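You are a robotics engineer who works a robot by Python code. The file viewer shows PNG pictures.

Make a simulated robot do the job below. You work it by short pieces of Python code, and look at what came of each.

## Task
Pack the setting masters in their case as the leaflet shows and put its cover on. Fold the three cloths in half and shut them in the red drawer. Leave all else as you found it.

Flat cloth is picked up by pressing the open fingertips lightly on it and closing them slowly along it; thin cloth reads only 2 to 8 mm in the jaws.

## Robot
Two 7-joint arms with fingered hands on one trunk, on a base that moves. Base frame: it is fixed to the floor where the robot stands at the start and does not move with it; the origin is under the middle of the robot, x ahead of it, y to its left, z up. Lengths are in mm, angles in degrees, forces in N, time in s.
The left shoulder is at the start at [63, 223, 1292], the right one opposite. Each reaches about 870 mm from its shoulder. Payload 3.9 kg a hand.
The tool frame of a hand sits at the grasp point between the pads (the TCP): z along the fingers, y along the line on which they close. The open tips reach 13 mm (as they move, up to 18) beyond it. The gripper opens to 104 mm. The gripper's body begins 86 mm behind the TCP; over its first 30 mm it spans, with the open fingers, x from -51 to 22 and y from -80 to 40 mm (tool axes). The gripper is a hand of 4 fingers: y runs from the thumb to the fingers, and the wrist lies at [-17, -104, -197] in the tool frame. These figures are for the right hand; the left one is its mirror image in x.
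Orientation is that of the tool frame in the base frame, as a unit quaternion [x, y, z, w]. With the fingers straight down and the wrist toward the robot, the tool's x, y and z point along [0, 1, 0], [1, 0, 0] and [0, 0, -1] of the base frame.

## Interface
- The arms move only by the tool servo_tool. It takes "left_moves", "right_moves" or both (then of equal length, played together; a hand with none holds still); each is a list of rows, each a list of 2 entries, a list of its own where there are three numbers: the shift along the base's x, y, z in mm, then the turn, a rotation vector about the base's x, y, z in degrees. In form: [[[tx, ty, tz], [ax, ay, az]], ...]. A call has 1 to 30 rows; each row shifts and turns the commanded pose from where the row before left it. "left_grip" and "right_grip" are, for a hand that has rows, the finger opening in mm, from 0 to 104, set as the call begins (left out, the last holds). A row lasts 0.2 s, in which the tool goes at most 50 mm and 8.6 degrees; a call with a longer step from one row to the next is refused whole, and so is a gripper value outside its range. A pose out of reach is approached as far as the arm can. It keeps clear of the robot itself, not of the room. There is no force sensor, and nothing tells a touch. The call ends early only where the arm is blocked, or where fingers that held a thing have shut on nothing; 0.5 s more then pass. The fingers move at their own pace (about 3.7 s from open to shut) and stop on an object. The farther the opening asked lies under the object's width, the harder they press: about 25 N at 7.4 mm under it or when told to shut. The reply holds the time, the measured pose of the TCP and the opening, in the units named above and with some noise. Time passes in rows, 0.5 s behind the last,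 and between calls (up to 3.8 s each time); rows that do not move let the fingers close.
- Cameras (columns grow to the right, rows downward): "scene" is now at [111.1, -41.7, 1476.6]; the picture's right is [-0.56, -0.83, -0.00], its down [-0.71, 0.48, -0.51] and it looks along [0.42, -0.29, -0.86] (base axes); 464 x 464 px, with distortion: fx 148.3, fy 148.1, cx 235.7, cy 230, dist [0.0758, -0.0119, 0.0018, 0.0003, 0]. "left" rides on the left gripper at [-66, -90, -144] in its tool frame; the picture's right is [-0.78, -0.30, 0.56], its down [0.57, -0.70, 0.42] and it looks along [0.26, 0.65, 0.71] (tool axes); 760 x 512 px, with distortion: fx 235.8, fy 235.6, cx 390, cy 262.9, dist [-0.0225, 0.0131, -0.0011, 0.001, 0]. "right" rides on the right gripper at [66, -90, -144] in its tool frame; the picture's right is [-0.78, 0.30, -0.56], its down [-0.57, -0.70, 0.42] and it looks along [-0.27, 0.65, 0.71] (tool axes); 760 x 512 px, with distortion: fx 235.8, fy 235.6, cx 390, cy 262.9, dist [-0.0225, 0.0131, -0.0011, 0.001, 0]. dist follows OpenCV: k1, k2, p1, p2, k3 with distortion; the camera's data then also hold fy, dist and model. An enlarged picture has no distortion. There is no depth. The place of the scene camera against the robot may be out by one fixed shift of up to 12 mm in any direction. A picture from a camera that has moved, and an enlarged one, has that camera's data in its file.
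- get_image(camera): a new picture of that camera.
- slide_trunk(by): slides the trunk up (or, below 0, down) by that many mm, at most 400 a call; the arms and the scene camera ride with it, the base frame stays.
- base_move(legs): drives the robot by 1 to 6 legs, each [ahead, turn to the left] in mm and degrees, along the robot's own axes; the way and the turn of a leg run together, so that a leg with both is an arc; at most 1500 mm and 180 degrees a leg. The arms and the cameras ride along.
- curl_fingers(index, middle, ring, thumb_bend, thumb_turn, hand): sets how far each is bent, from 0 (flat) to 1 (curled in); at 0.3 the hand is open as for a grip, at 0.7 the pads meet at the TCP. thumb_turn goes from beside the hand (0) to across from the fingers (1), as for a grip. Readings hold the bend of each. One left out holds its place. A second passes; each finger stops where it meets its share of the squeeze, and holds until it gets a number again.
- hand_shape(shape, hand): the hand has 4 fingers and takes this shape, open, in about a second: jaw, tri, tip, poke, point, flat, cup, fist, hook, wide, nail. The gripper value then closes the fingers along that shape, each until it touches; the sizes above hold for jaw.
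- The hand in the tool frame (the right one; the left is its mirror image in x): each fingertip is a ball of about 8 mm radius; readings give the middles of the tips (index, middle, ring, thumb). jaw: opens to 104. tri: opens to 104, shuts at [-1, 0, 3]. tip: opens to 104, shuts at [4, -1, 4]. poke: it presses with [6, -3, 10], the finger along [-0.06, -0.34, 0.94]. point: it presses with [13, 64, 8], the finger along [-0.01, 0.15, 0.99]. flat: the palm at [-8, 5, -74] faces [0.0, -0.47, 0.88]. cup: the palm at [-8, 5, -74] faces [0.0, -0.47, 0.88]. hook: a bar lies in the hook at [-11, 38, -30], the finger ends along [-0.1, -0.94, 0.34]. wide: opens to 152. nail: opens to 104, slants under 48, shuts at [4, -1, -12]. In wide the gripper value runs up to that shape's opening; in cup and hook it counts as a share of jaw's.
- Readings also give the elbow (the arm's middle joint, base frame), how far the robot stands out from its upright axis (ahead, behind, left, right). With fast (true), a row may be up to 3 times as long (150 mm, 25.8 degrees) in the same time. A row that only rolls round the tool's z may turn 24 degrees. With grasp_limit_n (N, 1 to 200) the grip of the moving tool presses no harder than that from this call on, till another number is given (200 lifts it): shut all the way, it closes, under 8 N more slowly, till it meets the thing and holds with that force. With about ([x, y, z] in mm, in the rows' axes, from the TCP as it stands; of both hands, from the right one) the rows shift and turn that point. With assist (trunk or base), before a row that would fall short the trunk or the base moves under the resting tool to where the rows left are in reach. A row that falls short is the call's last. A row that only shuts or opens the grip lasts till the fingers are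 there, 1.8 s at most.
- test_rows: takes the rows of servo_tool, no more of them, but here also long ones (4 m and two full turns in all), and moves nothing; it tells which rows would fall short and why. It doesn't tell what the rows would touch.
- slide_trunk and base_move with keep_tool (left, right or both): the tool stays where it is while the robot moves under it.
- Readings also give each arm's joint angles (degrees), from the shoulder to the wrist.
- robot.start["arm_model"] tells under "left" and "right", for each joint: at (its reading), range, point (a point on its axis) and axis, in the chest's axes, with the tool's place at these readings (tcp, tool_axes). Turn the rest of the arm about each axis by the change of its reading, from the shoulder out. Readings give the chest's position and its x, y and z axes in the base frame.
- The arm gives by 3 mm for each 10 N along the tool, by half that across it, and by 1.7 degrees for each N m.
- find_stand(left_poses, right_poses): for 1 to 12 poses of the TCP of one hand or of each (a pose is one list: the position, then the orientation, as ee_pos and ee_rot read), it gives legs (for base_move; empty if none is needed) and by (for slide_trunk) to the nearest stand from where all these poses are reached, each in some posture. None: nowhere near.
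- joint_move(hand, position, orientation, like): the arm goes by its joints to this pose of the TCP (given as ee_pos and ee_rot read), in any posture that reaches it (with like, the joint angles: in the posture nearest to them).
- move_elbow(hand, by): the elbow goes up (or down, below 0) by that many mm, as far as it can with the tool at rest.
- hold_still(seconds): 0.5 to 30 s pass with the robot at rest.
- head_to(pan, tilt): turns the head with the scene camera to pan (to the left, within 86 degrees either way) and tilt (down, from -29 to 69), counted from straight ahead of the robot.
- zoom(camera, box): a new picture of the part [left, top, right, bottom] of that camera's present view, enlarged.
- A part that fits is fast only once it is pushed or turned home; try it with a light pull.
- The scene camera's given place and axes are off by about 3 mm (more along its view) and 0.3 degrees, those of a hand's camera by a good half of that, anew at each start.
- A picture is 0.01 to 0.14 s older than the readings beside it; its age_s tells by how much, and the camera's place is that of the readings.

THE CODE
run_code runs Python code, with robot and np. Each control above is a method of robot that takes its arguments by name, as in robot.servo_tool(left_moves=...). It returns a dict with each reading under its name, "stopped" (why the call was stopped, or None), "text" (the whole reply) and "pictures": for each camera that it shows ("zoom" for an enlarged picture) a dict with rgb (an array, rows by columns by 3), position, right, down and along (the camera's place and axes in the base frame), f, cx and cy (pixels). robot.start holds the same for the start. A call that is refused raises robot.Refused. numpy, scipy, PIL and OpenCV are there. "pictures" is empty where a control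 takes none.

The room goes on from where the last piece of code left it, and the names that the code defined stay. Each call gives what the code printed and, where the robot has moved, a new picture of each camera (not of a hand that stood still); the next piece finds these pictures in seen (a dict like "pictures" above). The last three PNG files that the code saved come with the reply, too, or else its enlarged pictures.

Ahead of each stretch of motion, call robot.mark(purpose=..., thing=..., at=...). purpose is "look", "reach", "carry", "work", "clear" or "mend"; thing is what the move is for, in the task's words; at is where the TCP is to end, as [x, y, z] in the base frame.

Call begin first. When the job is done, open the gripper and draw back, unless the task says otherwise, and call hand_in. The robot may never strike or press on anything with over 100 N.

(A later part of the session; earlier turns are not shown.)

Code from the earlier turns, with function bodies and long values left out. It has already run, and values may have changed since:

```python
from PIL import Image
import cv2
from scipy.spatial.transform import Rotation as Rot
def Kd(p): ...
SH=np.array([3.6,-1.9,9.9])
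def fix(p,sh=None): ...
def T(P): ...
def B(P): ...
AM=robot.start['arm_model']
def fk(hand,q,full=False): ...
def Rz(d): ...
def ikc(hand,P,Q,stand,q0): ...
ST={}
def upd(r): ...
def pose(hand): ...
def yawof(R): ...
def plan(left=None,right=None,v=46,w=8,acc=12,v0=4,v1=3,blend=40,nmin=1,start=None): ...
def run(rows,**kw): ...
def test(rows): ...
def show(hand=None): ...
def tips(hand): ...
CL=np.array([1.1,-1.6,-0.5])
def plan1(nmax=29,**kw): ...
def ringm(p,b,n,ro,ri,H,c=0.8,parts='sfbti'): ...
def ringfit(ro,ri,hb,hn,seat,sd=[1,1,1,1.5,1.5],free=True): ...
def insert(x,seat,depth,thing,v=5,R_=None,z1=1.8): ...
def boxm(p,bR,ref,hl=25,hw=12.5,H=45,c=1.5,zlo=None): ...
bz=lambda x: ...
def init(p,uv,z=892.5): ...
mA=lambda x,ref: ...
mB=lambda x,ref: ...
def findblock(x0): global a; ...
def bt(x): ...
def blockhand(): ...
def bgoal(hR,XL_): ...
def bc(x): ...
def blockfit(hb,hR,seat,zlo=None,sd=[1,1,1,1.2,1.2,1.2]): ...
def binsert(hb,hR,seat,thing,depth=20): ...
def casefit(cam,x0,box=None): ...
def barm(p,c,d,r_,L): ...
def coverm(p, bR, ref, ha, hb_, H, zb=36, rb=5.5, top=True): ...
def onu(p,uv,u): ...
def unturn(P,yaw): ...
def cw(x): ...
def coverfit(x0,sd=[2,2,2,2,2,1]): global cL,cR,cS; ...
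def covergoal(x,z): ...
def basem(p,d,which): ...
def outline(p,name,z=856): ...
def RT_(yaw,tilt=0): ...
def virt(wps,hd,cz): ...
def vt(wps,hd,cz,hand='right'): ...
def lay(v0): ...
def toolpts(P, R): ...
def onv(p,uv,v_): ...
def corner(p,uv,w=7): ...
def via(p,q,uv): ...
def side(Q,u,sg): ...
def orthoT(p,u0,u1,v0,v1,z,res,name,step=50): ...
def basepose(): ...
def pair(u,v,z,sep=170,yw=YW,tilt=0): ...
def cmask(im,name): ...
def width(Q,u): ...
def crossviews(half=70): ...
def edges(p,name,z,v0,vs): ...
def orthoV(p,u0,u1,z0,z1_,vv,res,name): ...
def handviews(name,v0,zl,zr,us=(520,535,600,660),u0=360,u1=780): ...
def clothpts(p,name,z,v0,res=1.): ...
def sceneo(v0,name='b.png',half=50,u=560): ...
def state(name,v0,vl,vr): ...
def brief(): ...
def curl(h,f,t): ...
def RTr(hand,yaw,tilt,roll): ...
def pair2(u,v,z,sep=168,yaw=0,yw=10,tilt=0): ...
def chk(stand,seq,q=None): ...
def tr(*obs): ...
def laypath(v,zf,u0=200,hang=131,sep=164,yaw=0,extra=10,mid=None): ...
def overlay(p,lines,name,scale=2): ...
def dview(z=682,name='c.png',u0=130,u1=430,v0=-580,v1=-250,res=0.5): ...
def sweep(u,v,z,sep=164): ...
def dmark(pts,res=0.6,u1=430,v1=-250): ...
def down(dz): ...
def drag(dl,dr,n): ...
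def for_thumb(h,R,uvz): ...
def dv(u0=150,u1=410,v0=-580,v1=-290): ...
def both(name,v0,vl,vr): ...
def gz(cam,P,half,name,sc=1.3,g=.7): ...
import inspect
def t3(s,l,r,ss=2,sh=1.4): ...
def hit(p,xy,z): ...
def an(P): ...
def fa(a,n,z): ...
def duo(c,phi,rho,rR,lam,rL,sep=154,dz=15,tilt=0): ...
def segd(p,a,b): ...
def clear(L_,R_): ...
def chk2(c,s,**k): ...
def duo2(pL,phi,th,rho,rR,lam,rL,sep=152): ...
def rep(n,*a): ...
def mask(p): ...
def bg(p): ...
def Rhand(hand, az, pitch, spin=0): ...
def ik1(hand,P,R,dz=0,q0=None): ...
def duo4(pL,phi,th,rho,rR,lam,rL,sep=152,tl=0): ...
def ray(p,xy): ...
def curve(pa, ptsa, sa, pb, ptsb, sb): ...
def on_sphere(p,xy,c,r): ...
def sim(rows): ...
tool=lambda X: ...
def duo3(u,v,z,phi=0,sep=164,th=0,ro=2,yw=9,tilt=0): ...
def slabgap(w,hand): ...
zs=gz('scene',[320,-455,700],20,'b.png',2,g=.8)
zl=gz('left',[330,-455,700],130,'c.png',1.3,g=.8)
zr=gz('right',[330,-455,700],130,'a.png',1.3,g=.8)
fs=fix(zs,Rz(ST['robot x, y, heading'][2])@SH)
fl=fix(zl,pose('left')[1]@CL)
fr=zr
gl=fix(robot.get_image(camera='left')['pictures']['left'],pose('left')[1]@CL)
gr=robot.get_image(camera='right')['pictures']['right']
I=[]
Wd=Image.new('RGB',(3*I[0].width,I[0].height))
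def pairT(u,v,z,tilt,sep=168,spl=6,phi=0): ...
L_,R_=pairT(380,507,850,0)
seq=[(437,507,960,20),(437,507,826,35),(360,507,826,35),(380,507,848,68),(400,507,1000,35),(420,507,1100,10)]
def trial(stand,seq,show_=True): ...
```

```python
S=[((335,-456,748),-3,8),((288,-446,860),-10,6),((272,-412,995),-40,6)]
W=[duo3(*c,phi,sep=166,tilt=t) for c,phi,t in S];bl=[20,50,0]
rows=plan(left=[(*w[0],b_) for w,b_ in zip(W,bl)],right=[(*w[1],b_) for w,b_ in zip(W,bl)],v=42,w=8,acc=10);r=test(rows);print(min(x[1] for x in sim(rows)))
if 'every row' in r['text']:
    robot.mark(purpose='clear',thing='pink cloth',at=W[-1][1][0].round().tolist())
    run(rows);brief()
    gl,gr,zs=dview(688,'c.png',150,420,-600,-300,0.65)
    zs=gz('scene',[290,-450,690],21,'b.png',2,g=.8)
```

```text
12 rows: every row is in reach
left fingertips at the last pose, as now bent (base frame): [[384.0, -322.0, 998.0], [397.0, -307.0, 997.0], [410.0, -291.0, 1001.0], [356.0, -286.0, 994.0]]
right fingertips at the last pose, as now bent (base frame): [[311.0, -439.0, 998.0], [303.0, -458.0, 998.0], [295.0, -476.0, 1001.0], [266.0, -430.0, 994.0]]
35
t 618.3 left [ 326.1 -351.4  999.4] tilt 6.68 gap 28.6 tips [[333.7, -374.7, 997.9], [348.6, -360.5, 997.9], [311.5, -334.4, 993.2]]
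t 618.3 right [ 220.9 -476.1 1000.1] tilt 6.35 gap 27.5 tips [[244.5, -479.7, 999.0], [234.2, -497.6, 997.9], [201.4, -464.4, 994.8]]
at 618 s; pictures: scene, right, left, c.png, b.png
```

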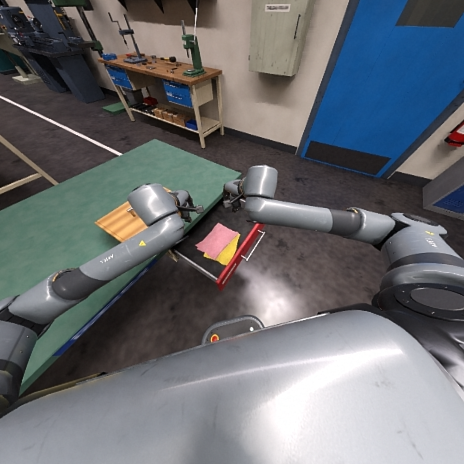

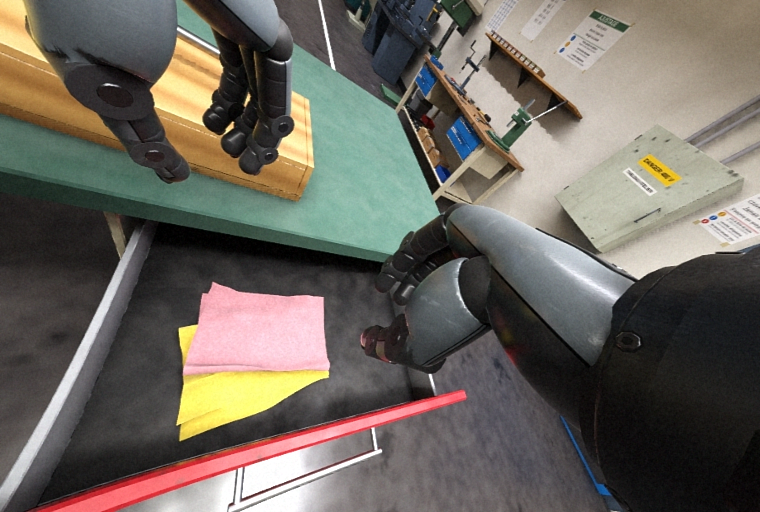

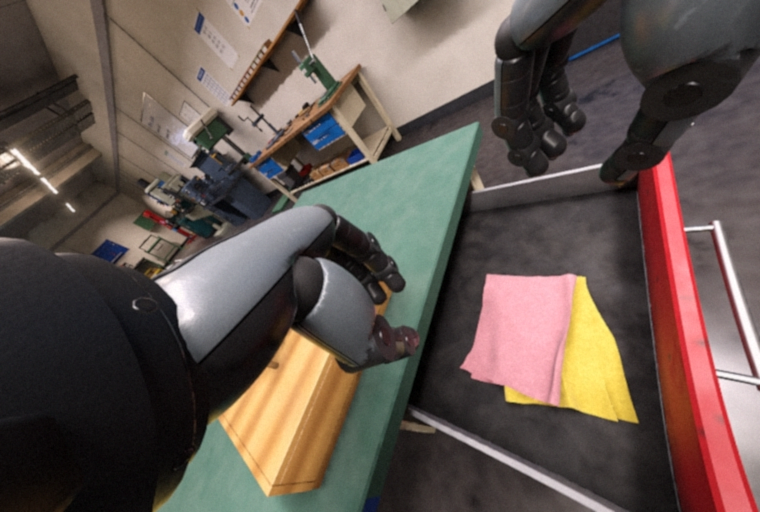

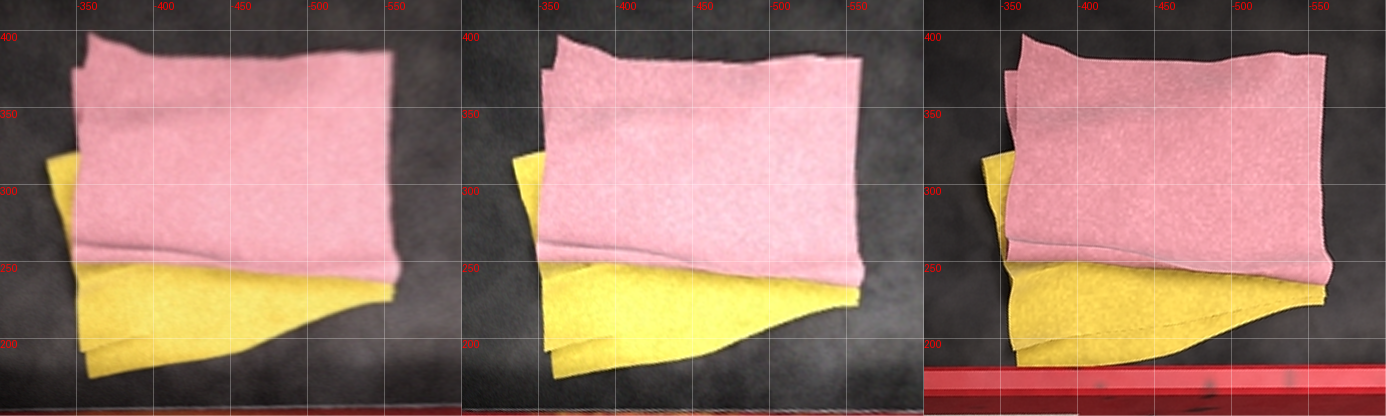

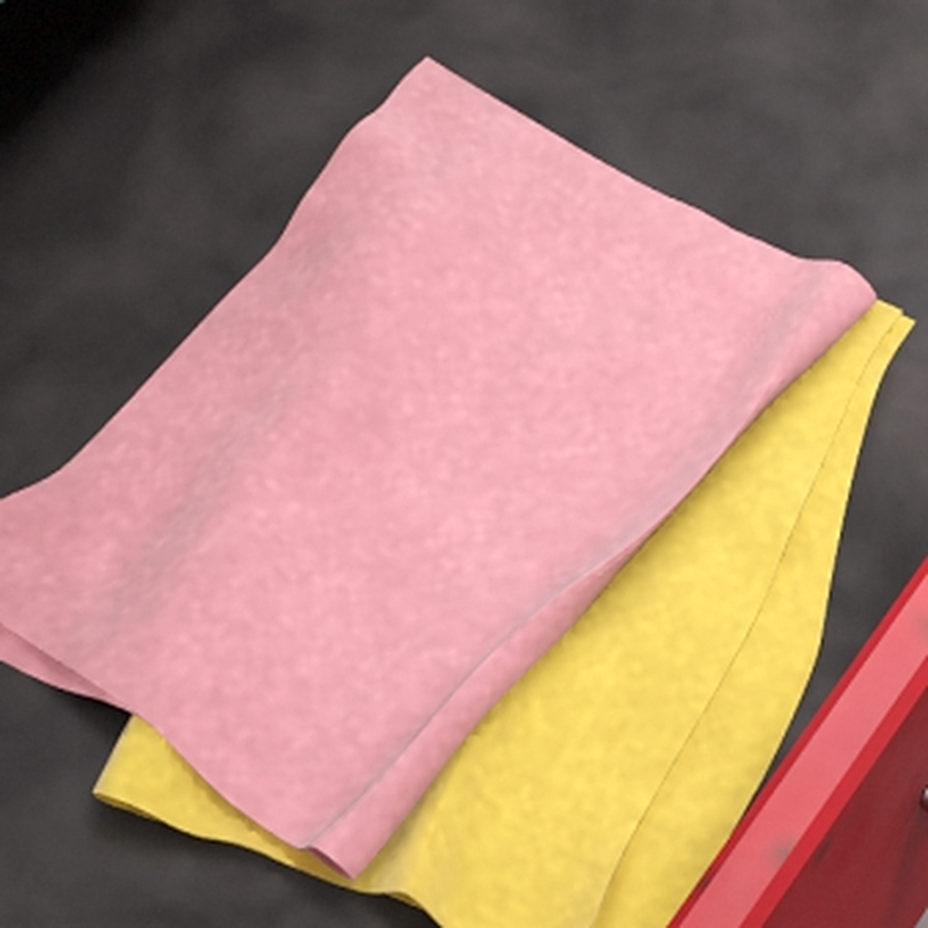

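```python
def arc(p,d,a,n=1):
    out=[];u,v,h=p
    for i in range(n):
        dd,aa=d/n,a/n;c=dd*(np.sinc(np.radians(aa)/2/np.pi));u+=c*np.cos(np.radians(h+aa/2));v+=c*np.sin(np.radians(h+aa/2));h+=aa;out.append((u,v,h))
    return np.array(out)
def twoarc(p,q,a1):
    a2=q[2]-p[2]-a1;e1=arc((0,0,p[2]),1,a1)[-1,:2];e2=arc((0,0,p[2]+a1),1,a2)[-1,:2]
    d=np.linalg.solve(np.array([e1,e2]).T,np.array(q[:2])-p[:2]);return [[d[0],a1],[d[1],a2]]
def btab():
    x,y,h=ST['robot x, y, heading'];return np.r_[T([x,y,0])[:2],h-8.3]
p=btab();print(p)
seq=[(437,507,960,20),(437,507,826,35),(360,507,826,35),(380,507,848,68)]
for q in[(-58,194,50),(-70,220,45),(-80,260,42),(-60,230,48)]:
    print(q,trial((*q,1217),seq,False),[np.round(twoarc(p,q,a)).tolist() for a in(0,25,45)])
q=(-70,220,45);trial((*q,1217),seq);legs=twoarc(p,q,25);print(arc(p,*legs[0])[-1].round())
```

```text
[-93.8 -39.8 -45.2]
(-58, 194, 50) (7, np.float64(0.0)) [[[-314.0, 0.0], [290.0, 95.0]], [[-296.0, 25.0], [312.0, 70.0]], [[-274.0, 45.0], [321.0, 50.0]]]
(-70, 220, 45) (9, np.float64(0.0)) [[[-367.0, 0.0], [314.0, 90.0]], [[-354.0, 25.0], [345.0, 65.0]], [[-335.0, 45.0], [361.0, 45.0]]]
(-80, 260, 42) (12, np.float64(0.0)) [[[-435.0, 0.0], [354.0, 87.0]], [[-426.0, 25.0], [396.0, 62.0]], [[-409.0, 45.0], [418.0, 42.0]]]
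(-60, 230, 48) (9, np.float64(0.0)) [[[-370.0, 0.0], [330.0, 93.0]], [[-352.0, 25.0], [358.0, 68.0]], [[-329.0, 45.0], [371.0, 48.0]]]
   (437, 507, 960, 20) l 0 [41, 21, -45, 97, 34, -50, 11] el [-66, 624, 1025] r 0 [11, 30, -40, 125, -27, -106, 74] el [285, 81, 968]
   (437, 507, 826, 35) l 0 [26, 16, -48, 82, 28, -15, -2] el [-103, 568, 971] r 0 [7, 33, -55, 102, -47, -93, 99] el [271, 55, 965]
   (360, 507, 826, 35) l 0 [15, 26, -47, 98, 26, -16, -1] el [-181, 570, 963] r 0 [3, 26, -60, 104, -55, -99, 98] el [231, 59, 947]
   (380, 507, 848, 68) l 0 [16, 21, -53, 78, 25, 33, -4] el [-160, 557, 956] r 0 [7, 24, -63, 82, -81, -105, 107] el [236, 83, 945]
[-389.  150.  -20.]
at 618 s; pictures: none, as the robot has not moved
```

```python
def three(p,q):
    e1=np.array([np.cos(np.radians(p[2])),np.sin(np.radians(p[2]))]);e2=np.array([np.cos(np.radians(q[2])),np.sin(np.radians(q[2]))])
    d=np.linalg.solve(np.array([e1,e2]).T,np.array(q[:2])-p[:2]);return [[round(d[0]),0],[0,round(q[2]-p[2],1)],[round(d[1]),0]],p[:2]+d[0]*e1
drawer_stand=p.copy();legs,pv=three(p,(-68,215,46));print(legs,pv)
robot.mark(purpose='reach',thing='white cloth',at=B([437,507,826]).round().tolist())
r=upd(robot.base_move(legs=legs));print(btab(),ST['head pan, tilt'],ST['time'])
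r=upd(robot.head_to(pan=-14,tilt=52))
zs=gz('scene',[540,507,856],55,'b.png',2,g=.9)
```

```text
[[-158, 0], [0, np.float64(91.2)], [198, 0]] [-205.5   72.7]
[-68.1 210.3  44.4] [-12.1, 55.0] 625.2
at 626 s; pictures: scene, right, left, b.png
```

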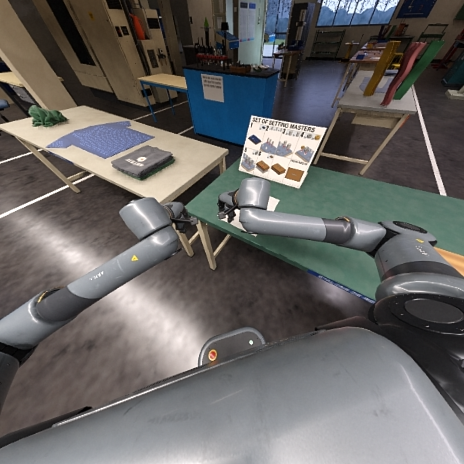

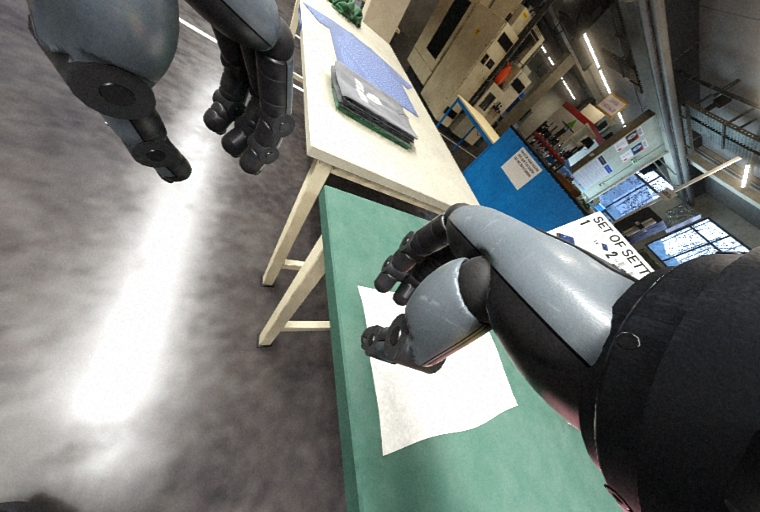

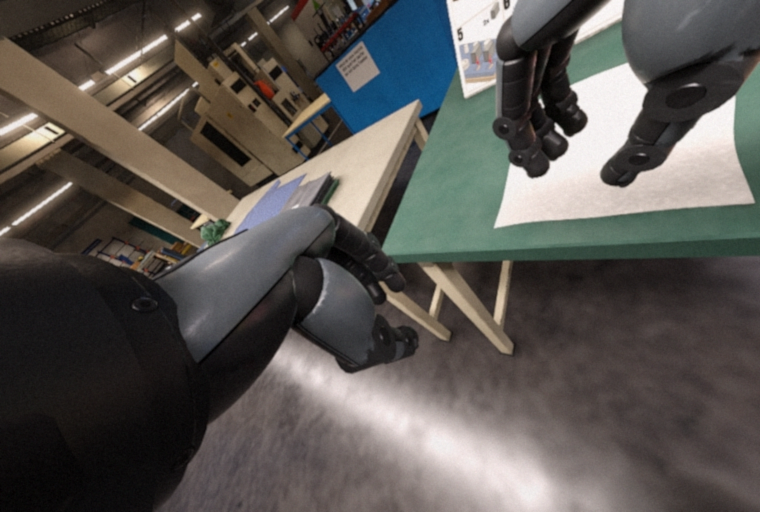

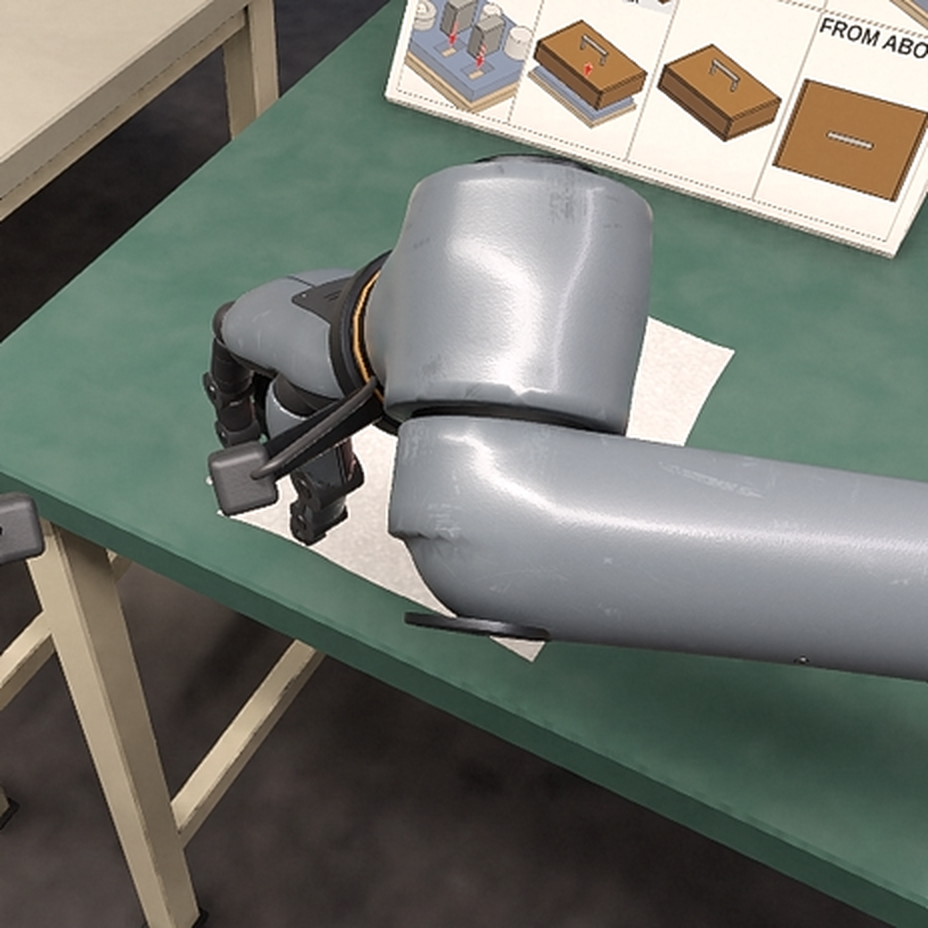

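```python
fs=fix(zs,Rz(ST['robot x, y, heading'][2])@SH);brief()
gl=fix(robot.get_image(camera='left')['pictures']['left'],pose('left')[1]@CL);gr=robot.get_image(camera='right')['pictures']['right']
def und(p,xy):
    K,d=Kd(p);n=cv2.undistortPoints(np.array([[xy]],float),K,d)[0,0];return (n[0]*p['f']+p['cx'],n[1]*p['f']+p['cy'])
for n,s_,l_,r_ in(('NL',(218,511),(494.5,227),(358,286)),('NR',(532,661),(753.5,203),(383,455)),('FR',(734,351),None,(517.5,405)),('tablecorner',None,(382,249),(326,187))):
    obs=[(fs,np.array(s_)/2)] if s_ else []
    if l_: obs.append((gl,und(gl,l_)))
    obs.append((gr,und(gr,r_)));print(n,*tr(*obs))
I=[]
for p_,z in((gl,852),(gr,852),(fs,856)):
    orthoT(p_,370,780,360,660,z,0.7,'c.png');I.append(Image.open('c.png').copy())
Wd=Image.new('RGB',(3*I[0].width,I[0].height));[Wd.paste(i,(k*I[0].width,0)) for k,i in enumerate(I)];Wd.save('c.png')
```

```text
t 626.3 left [248.2 624.2 999.3] tilt 6.56 gap 28.6 tips [[271.6, 631.7, 997.8], [257.5, 646.6, 997.7], [231.2, 609.8, 993.1]]
t 626.3 right [371.9 517.7 999.7] tilt 6.33 gap 27.5 tips [[375.7, 541.3, 998.6], [393.6, 530.9, 997.5], [360.1, 498.3, 994.5]]
NL [441.8 619.9 853.5] [2.7, 2.1, 2.0]
NR [435.7 409.6 856.3] [0.8, 1.6, 1.2]
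FR [725.3 401.9 863.4] [1.8, 1.8]
tablecorner [410.7 829.  852.7] [1.8, 1.8]
at 626 s; pictures: c.png
```

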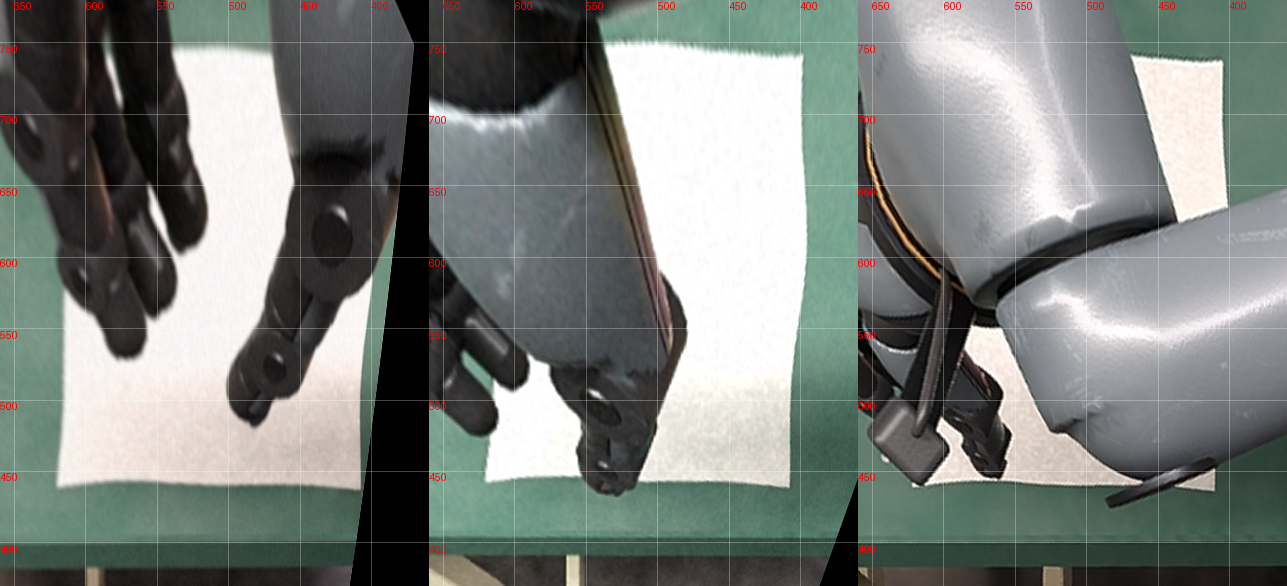

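```python
def pairT(u,v,z,tilt,sep=164,spl=7,phi=0,ro=0):
    d=Rz(phi)@np.array([0,sep/2,0]);c=np.array([u,v,z],float);R=RT_(phi,tilt)
    return (B(c+d),R@Rot.from_euler('zy',[spl,0],degrees=True).as_matrix()@Rot.from_euler('y',-ro,degrees=True).as_matrix()),(B(c-d),R@Rot.from_euler('z',-spl,degrees=True).as_matrix()@Rot.from_euler('y',ro,degrees=True).as_matrix())
open_=np.array([[12,59,3],[-11,60,4],[-35,60,0],[0,-60,1.]])
for ro in(0,3,-3):
    L_,R_=pairT(438,514.5,827,35,ro=ro);print(ro,T(R_[0]+open_@R_[1].T).round(1).tolist(),clear(L_,R_))
```

```text
0 [[486.5, 451.6, 857.3], [490.2, 428.9, 858.7], [490.3, 405.1, 863.6], [389.8, 425.2, 792.0]] [21. 21.]
3 [[486.1, 451.7, 857.8], [490.5, 429.1, 858.2], [491.3, 405.1, 862.1], [389.8, 425.2, 792.0]] [36. 36.]
-3 [[486.9, 451.4, 856.8], [489.9, 428.7, 859.1], [489.2, 405.1, 865.1], [389.8, 425.1, 792.0]] [6. 6.]
at 626 s; pictures: none, as the robot has not moved
```

```python
W=[pairT(385,530,960,20,sep=172,phi=18,ro=3),pairT(424,515,890,33,phi=1,ro=3),pairT(428,514.5,849,35,phi=-1,ro=3),pairT(438,514.5,834,35,phi=-1,ro=3)];bl=[40,18,6,0]
rows=plan(left=[(*w[0],b_) for w,b_ in zip(W,bl)],right=[(*w[1],b_) for w,b_ in zip(W,bl)],v=30,w=7,acc=7,nmin=15);r=test(rows);print(min(x[1] for x in sim(rows)))
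print(T(W[-1][0][0]),T(W[-1][1][0]))
if 'every row' in r['text'] and min(x[1] for x in sim(rows))>15:
    robot.mark(purpose='reach',thing='white cloth',at=W[-1][1][0].round().tolist())
    run(rows,left_grip=104,right_grip=104);brief();show()
    zs=gz('scene',[450,514,850],32,'b.png',2,g=.9)
```

```text
15 rows: every row is in reach
left fingertips at the last pose, as now bent (base frame): [[369.0, 645.0, 843.0], [369.0, 665.0, 843.0], [367.0, 684.0, 847.0], [332.0, 654.0, 818.0]]
right fingertips at the last pose, as now bent (base frame): [[387.0, 505.0, 843.0], [392.0, 486.0, 844.0], [395.0, 466.0, 847.0], [353.0, 486.0, 819.0]]
36
[439.4 596.5 834. ] [436.6 432.5 834. ]
t 629.5 left [439.9 596.  833.3] tilt 34.88 gap 94.8 tips [[486.6, 575.9, 865.0], [491.5, 598.5, 863.8], [391.5, 604.3, 798.7]]
t 629.5 right [436.5 432.7 833.5] tilt 34.66 gap 101.5 tips [[485.0, 451.6, 863.7], [488.2, 429.3, 863.3], [388.1, 425.4, 798.5]]
left [349.2 653.3 833.3] yaw -1.5 z-axis [32.8  1. ] gap 94.8 q [38.0, 27.7, -64.1, 77.7, 19.2, -2.7, 27.8] elbow [-182.0, 601.0, 1017.9]
right [369.5 491.2 833.5] yaw 16.3 z-axis [31.8  7.4] gap 101.5 q [23.8, 41.1, -72.5, 104.1, -31.2, -100.7, 110.8] elbow [327.1, 122.1, 1007.0]
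base [-97.7, 198.3, 52.7] chest [-97.2, 196.2, 1216.3] t 629.5
at 632 s; pictures: scene, right, left, b.png
```

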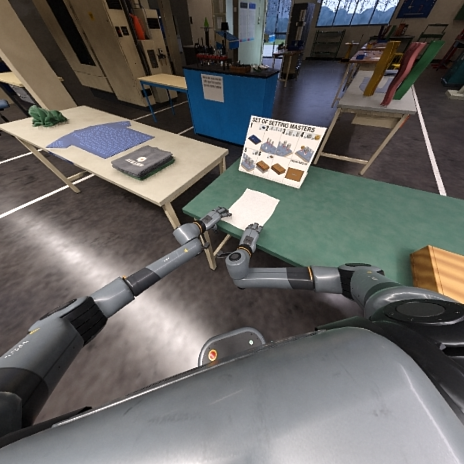

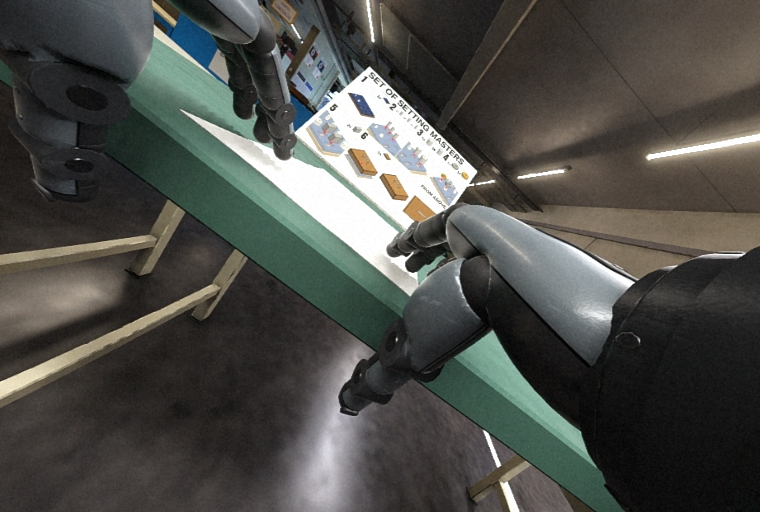

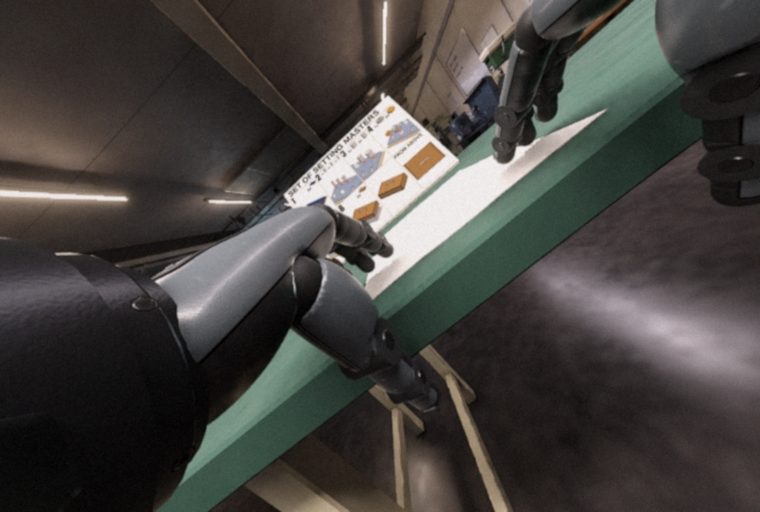

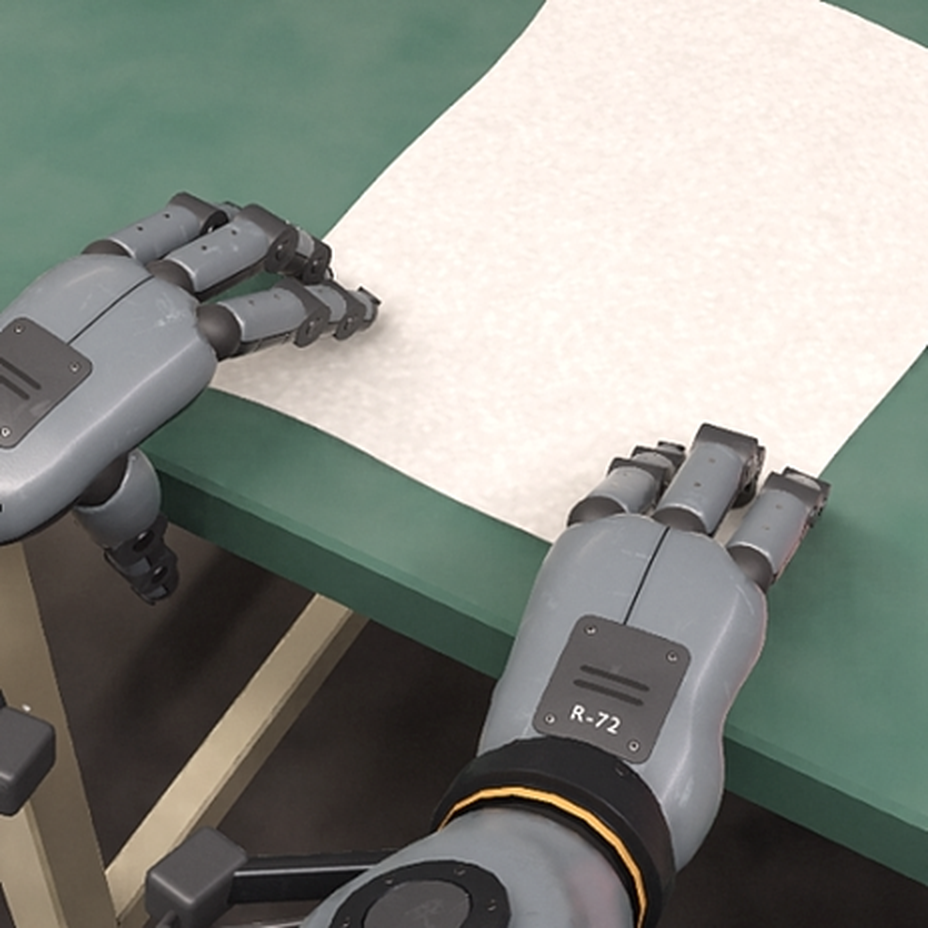

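```python
cz={h:pose(h)[0][2] for h in('left','right')}
robot.mark(purpose='work',thing='white cloth',at=B([360,432,826]).round().tolist())
cz={'left':834.,'right':834.}
d=down({'left':[3,2,1.5],'right':[3,2,1.5]});brief();print(ST['left_bend'],ST['right_bend'])
z3=gz('left',T(tips('right'))[:2].mean(0),30,'c.png',1.0,g=1);z2=gz('right',T(tips('left'))[:2].mean(0),30,'a.png',1.0,g=1)
```

```text
deflection {'left': np.float64(-0.5), 'right': np.float64(0.5)}
t 633.7 left [439.3 596.8 827. ] tilt 34.80 gap 94.8 tips [[486.1, 576.8, 858.6], [491.0, 599.4, 857.5], [390.8, 605.0, 792.5]]
t 633.7 right [436.3 432.7 828. ] tilt 34.82 gap 101.5 tips [[484.8, 451.2, 858.4], [489.1, 428.2, 858.8], [387.9, 425.9, 792.9]]
[0.32, 0.3, 0.3, 0.26, 0.98] [0.31, 0.3, 0.3, 0.3, 0.98]
at 638 s; pictures: scene, right, left, c.png, a.png
```

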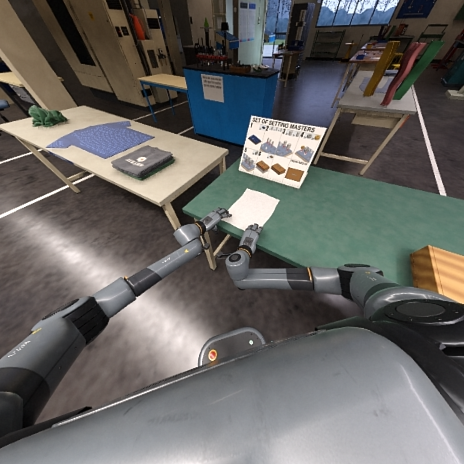

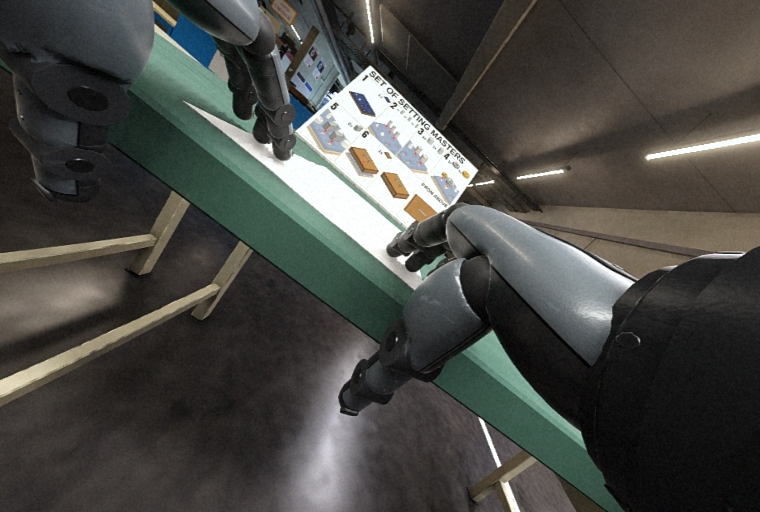

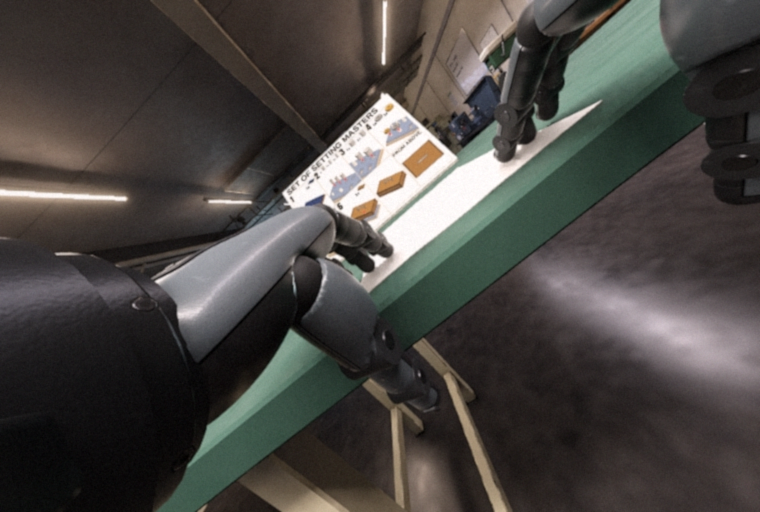

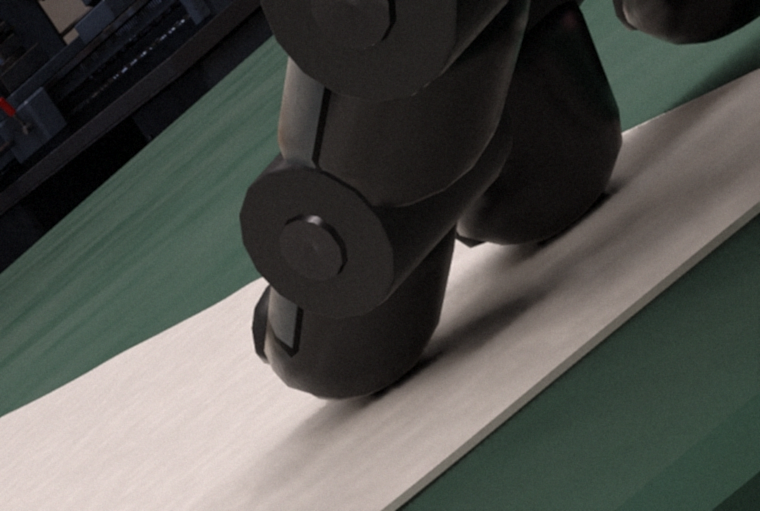

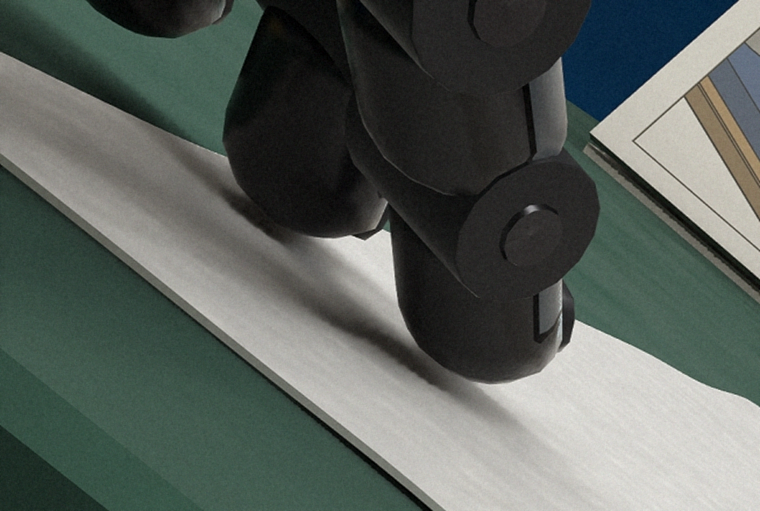

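```python
d=down({'left':[2,1.5],'right':[1,.5]});brief();print(ST['left_bend'],ST['right_bend'])
```

```text
deflection {'left': np.float64(0.9), 'right': np.float64(2.0)}
t 640.5 left [439.4 596.9 824.9] tilt 35.13 gap 94.8 tips [[486.0, 576.8, 856.8], [491.5, 598.8, 856.5], [391.2, 605.1, 790.1]]
t 640.5 right [436.3 432.9 828. ] tilt 35.09 gap 100.7 tips [[483.6, 451.1, 859.5], [488.8, 428.2, 859.0], [388.0, 426.1, 792.7]]
[0.31, 0.3, 0.3, 0.26, 0.98] [0.33, 0.3, 0.3, 0.3, 0.98]
at 641 s; pictures: scene
```

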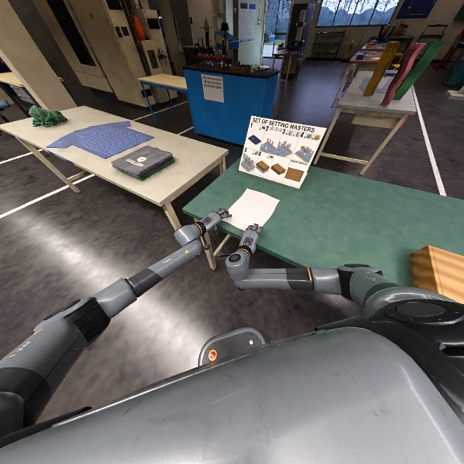

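```python
n=8;w=np.sin(np.pi*(np.arange(n)+.7)/(n+.4));w/=w.sum()
rows={'left_moves':[[(B([-77.5,0,0])*k+[0,0,-.6*(i==0)]).tolist(),[0,0,0]] for i,k in enumerate(w)],'right_moves':[[(B([-75,0,0])*k).tolist(),[0,0,0]] for k in w]}
run(rows);cz['left']-=.6;brief()
zs=gz('scene',[400,514,850],26,'b.png',2,g=1)
zl=gz('left',[385,514,848],150,'c.png',1.3,g=1);zr=gz('right',[385,514,848],150,'a.png',1.3,g=1)
```

```text
t 644.1 left [364.1 595.2 827.7] tilt 35.47 gap 101.2 tips [[408.1, 575.8, 855.3], [416.1, 597.1, 859.5], [316.1, 603.2, 792.6]]
t 644.1 right [362.7 432.6 828.9] tilt 35.36 gap 101.2 tips [[407.8, 450.2, 857.9], [415.2, 427.7, 860.1], [314.6, 426.1, 793.3]]
at 645 s; pictures: scene, right, left, b.png, c.png, a.png
```

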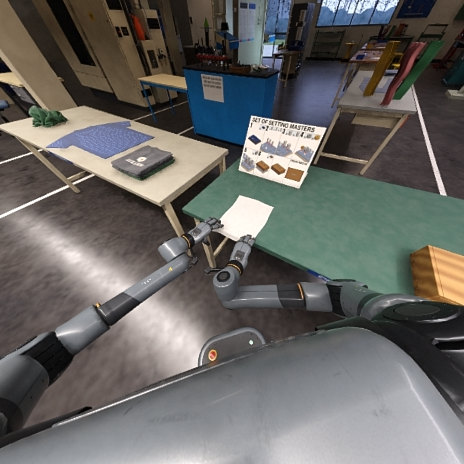

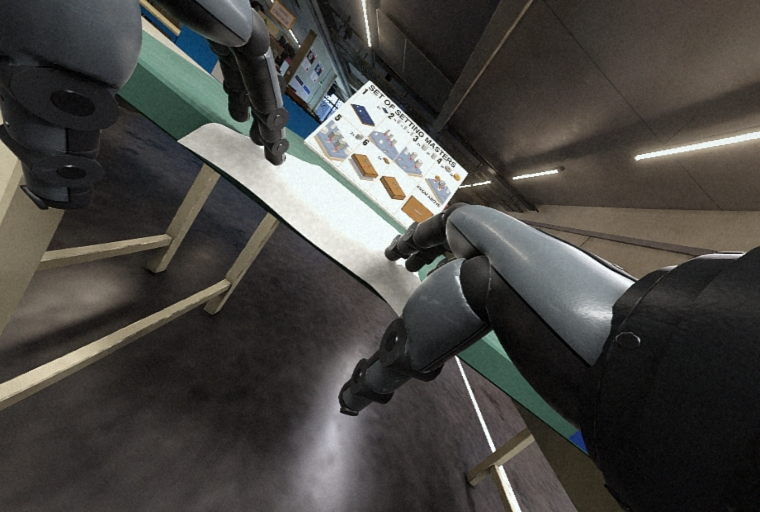

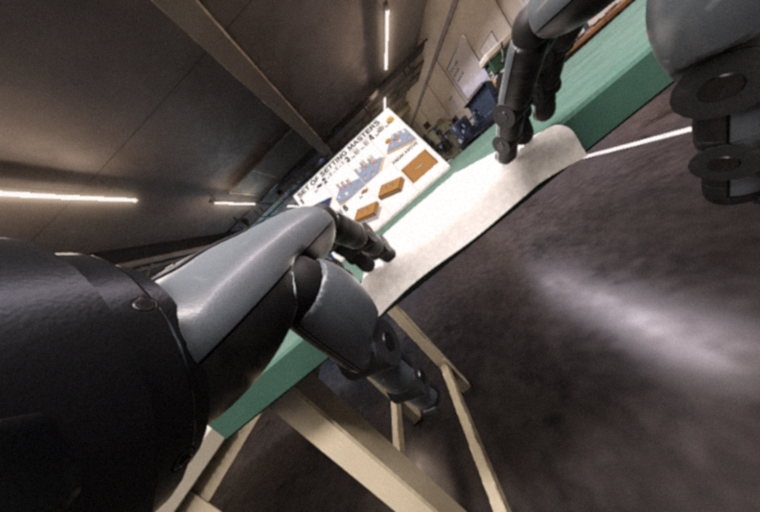

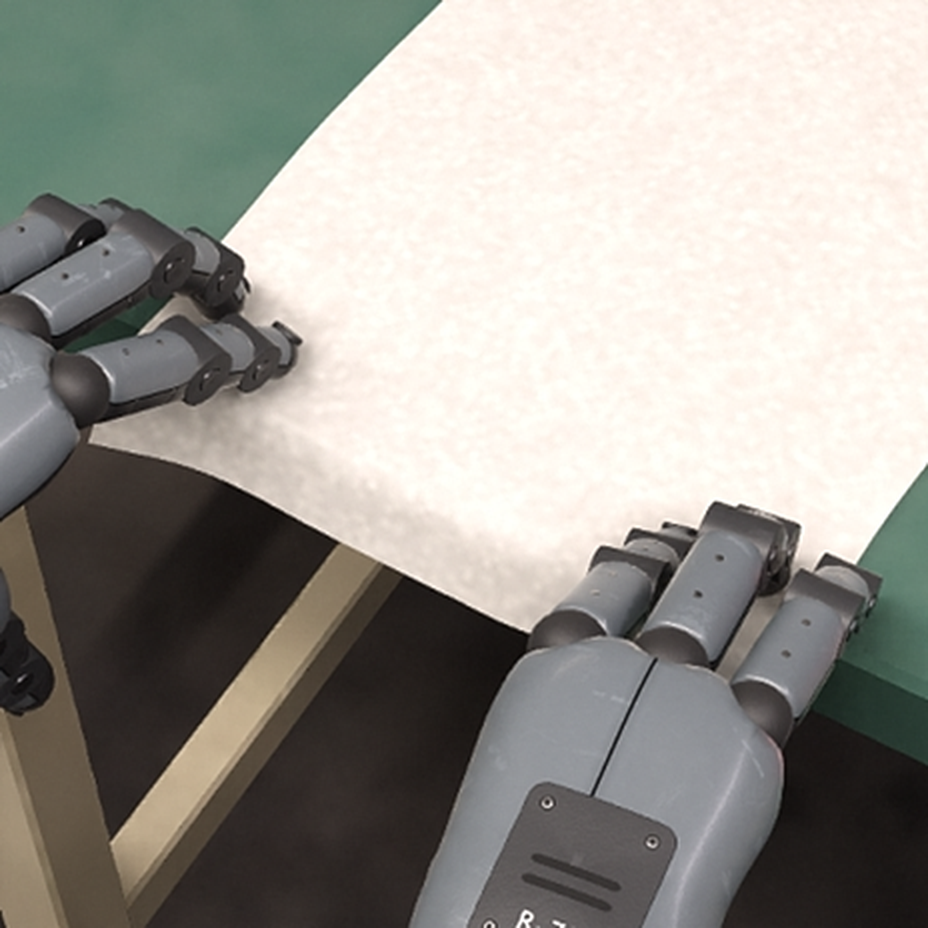

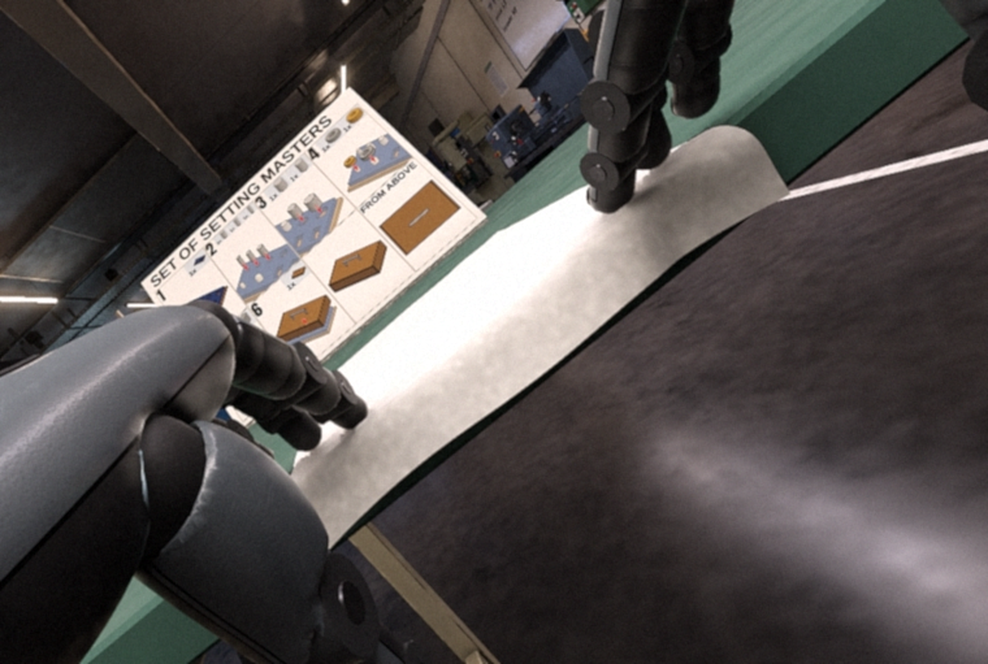

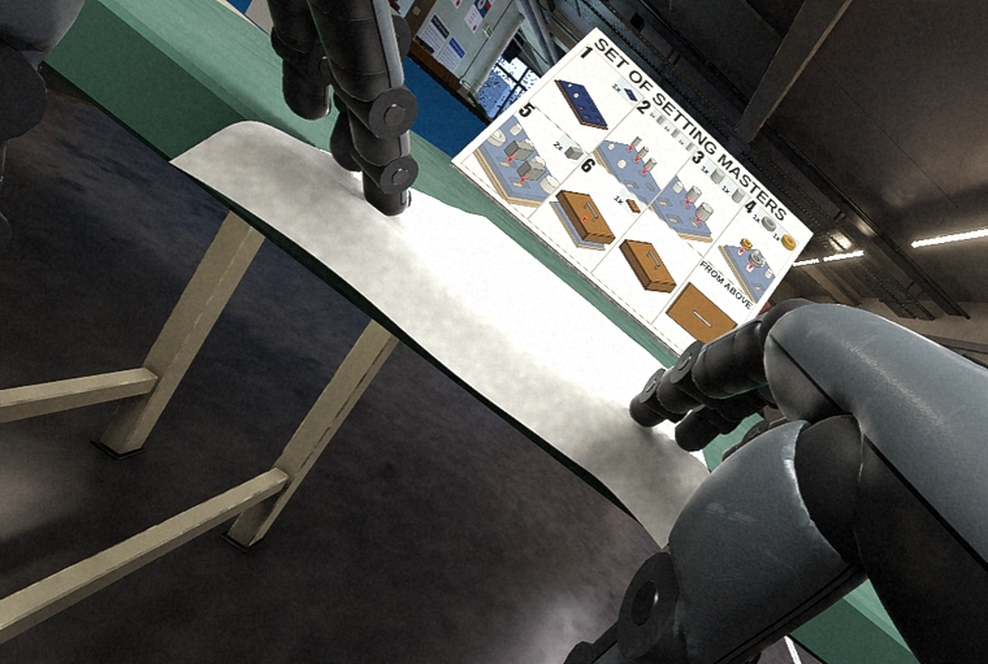

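```python
fs=fix(zs,Rz(ST['robot x, y, heading'][2])@SH);fl=fix(zl,pose('left')[1]@CL);fr=zr
print('NL',t3((88,443),None,(171,162),sh=1.3))
Se=[(88,443),(150,455),(210,474),(280,510),(350,547),(440,592),(528,635)]
print('edge R');curve(fr,[(230,197),(300,245),(400,325),(500,403),(580,463)],1.3,fs,Se,2)
print('edge L');curve(fl,[(335,545),(400,482),(500,408),(600,327)],1.3,fs,Se,2)
o,d=ray(fl,np.array((790,192))/1.3);print('NR ray',[(o+d*(v-o[1])/d[1]).round(1).tolist() for v in(413,409,405)])
o,d=ray(fl,np.array((735,126))/1.3);print('NR shoulder',[(o+d*(v-o[1])/d[1]).round(1).tolist() for v in(409,)])
o,d=ray(fr,np.array((171,162))/1.3);print('NL ray',[(o+d*(v-o[1])/d[1]).round(1).tolist() for v in(624,620,616)])
o,d=ray(fr,np.array((245,121))/1.3);print('NL shoulder',[(o+d*(v-o[1])/d[1]).round(1).tolist() for v in(620,)])
for p_,xy in((fr,(120,120)),(fl,(880,108))):
    o,d=ray(p_,np.array(xy)/1.3);print('slab lower edge at u=402',(o+d*(402-o[0])/d[0]).round(1))
print(T(fl['position']),T(fr['position']))
```

```text
NL (array([376.5, 620.9, 827.6]), [0.7, 0.7])
edge R
(230, 197) [380.6 603.7 829. ] 0.0
(300, 245) [383.2 580.3 829.8] 0.1
(400, 325) [382.4 539.8 829.4] 0.1
(500, 403) [382.2 497.  829.4] 0.1
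(580, 463) [373.4 469.6 837.4] 8.4
edge L
(335, 545) [382.7 611.3 822.9] 0.1
(400, 482) [385.6 576.6 825.5] 0.0
(500, 408) [385.3 530.4 823.9] 0.1
(600, 327) [385.  485.2 824.4] 0.1
NR ray [[380.4, 413.0, 821.5], [385.6, 409.0, 819.5], [390.8, 405.0, 817.5]]
NR shoulder [[391.6, 409.0, 848.4]]
NL ray [[381.6, 624.0, 825.8], [376.5, 620.0, 827.7], [371.4, 616.0, 829.6]]
NL shoulder [[393.6, 620.0, 848.8]]
slab lower edge at u=402 [402.  659.8 819.1]
slab lower edge at u=402 [402.  356.9 817.1]
[198.9 552.4 890.4] [200.4 482.1 892.3]
at 645 s; pictures: none, as the robot has not moved
```

```python
kw=dict(sep=168,ro=1,spl=7)
W=[pairT(362,514.7,838,42,**kw),pairT(374,514.7,838,66,**kw),pairT(398.5,514.7,838.5,70,**kw)];bl=[5,12,0]
rows=plan(left=[(*w[0],b_) for w,b_ in zip(W,bl)],right=[(*w[1],b_) for w,b_ in zip(W,bl)],v=14,w=5.5,acc=5,nmin=11);r=test(rows);print(min(x[1] for x in sim(rows)))
# start from the commanded (pressed) pose: add the measured deflection
for h,cmd in(('left',B([439.4-77.5,596.5,cz['left']])),('right',B([436.6-75,432.5,cz['right']]))):
    off=pose(h)[0]-cmd;print(h,off.round(1));rows[h+'_moves'][0][0]=(np.array(rows[h+'_moves'][0][0])+off).tolist()
if 'every row' in r['text'] and min(x[1] for x in sim(rows))>15:
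    robot.mark(purpose='reach',thing='white cloth',at=B([386,431,872]).round().tolist())
    run(rows,left_grip=50,right_grip=50);brief();show();print([T(w[0]).round(1) for w in W[-1]])
    zl=gz('left',[388,500,828],170,'c.png',1.3,g=.8);zr=gz('right',[388,530,828],170,'a.png',1.3,g=.8)
    zs=gz('scene',[390,514,840],24,'b.png',2,g=1)
```

```text
11 rows: every row is in reach
left fingertips at the last pose, as now bent (base frame): [[330.0, 636.0, 881.0], [331.0, 658.0, 889.0], [325.0, 682.0, 893.0], [285.0, 656.0, 778.0]]
right fingertips at the last pose, as now bent (base frame): [[350.0, 506.0, 884.0], [356.0, 484.0, 891.0], [358.0, 460.0, 895.0], [312.0, 473.0, 780.0]]
30
left [ 2.4 -1.   4.3]
right [1.1 0.2 2.9]
t 647.4 left [398.9 598.8 838.1] tilt 68.15 gap 50.2 tips [[414.0, 584.2, 866.6], [415.4, 606.0, 869.1], [389.9, 602.5, 805.0]]
t 647.4 right [398.6 430.3 838.8] tilt 68.11 gap 50.0 tips [[413.3, 444.6, 867.2], [415.1, 424.0, 869.6], [389.9, 426.0, 806.3]]
left [308.3 650.1 838.1] yaw -10.5 z-axis [53.1  7.1] gap 50.2 q [18.4, 15.1, -47.0, 64.7, 10.9, 39.4, 7.6] elbow [-200.0, 509.0, 952.8]
right [332.3 483.3 838.8] yaw 28.7 z-axis [52.9  8.3] gap 50.0 q [9.1, 21.0, -61.8, 75.7, -82.3, -101.6, 108.7] elbow [221.9, 120.1, 942.9]
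base [-97.7, 198.3, 52.7] chest [-97.2, 196.4, 1217.0] t 647.4
[array([398.5, 598.7, 838.5]), array([398.5, 430.7, 838.5])]
at 647 s; pictures: scene, right, left, c.png, a.png, b.png
```

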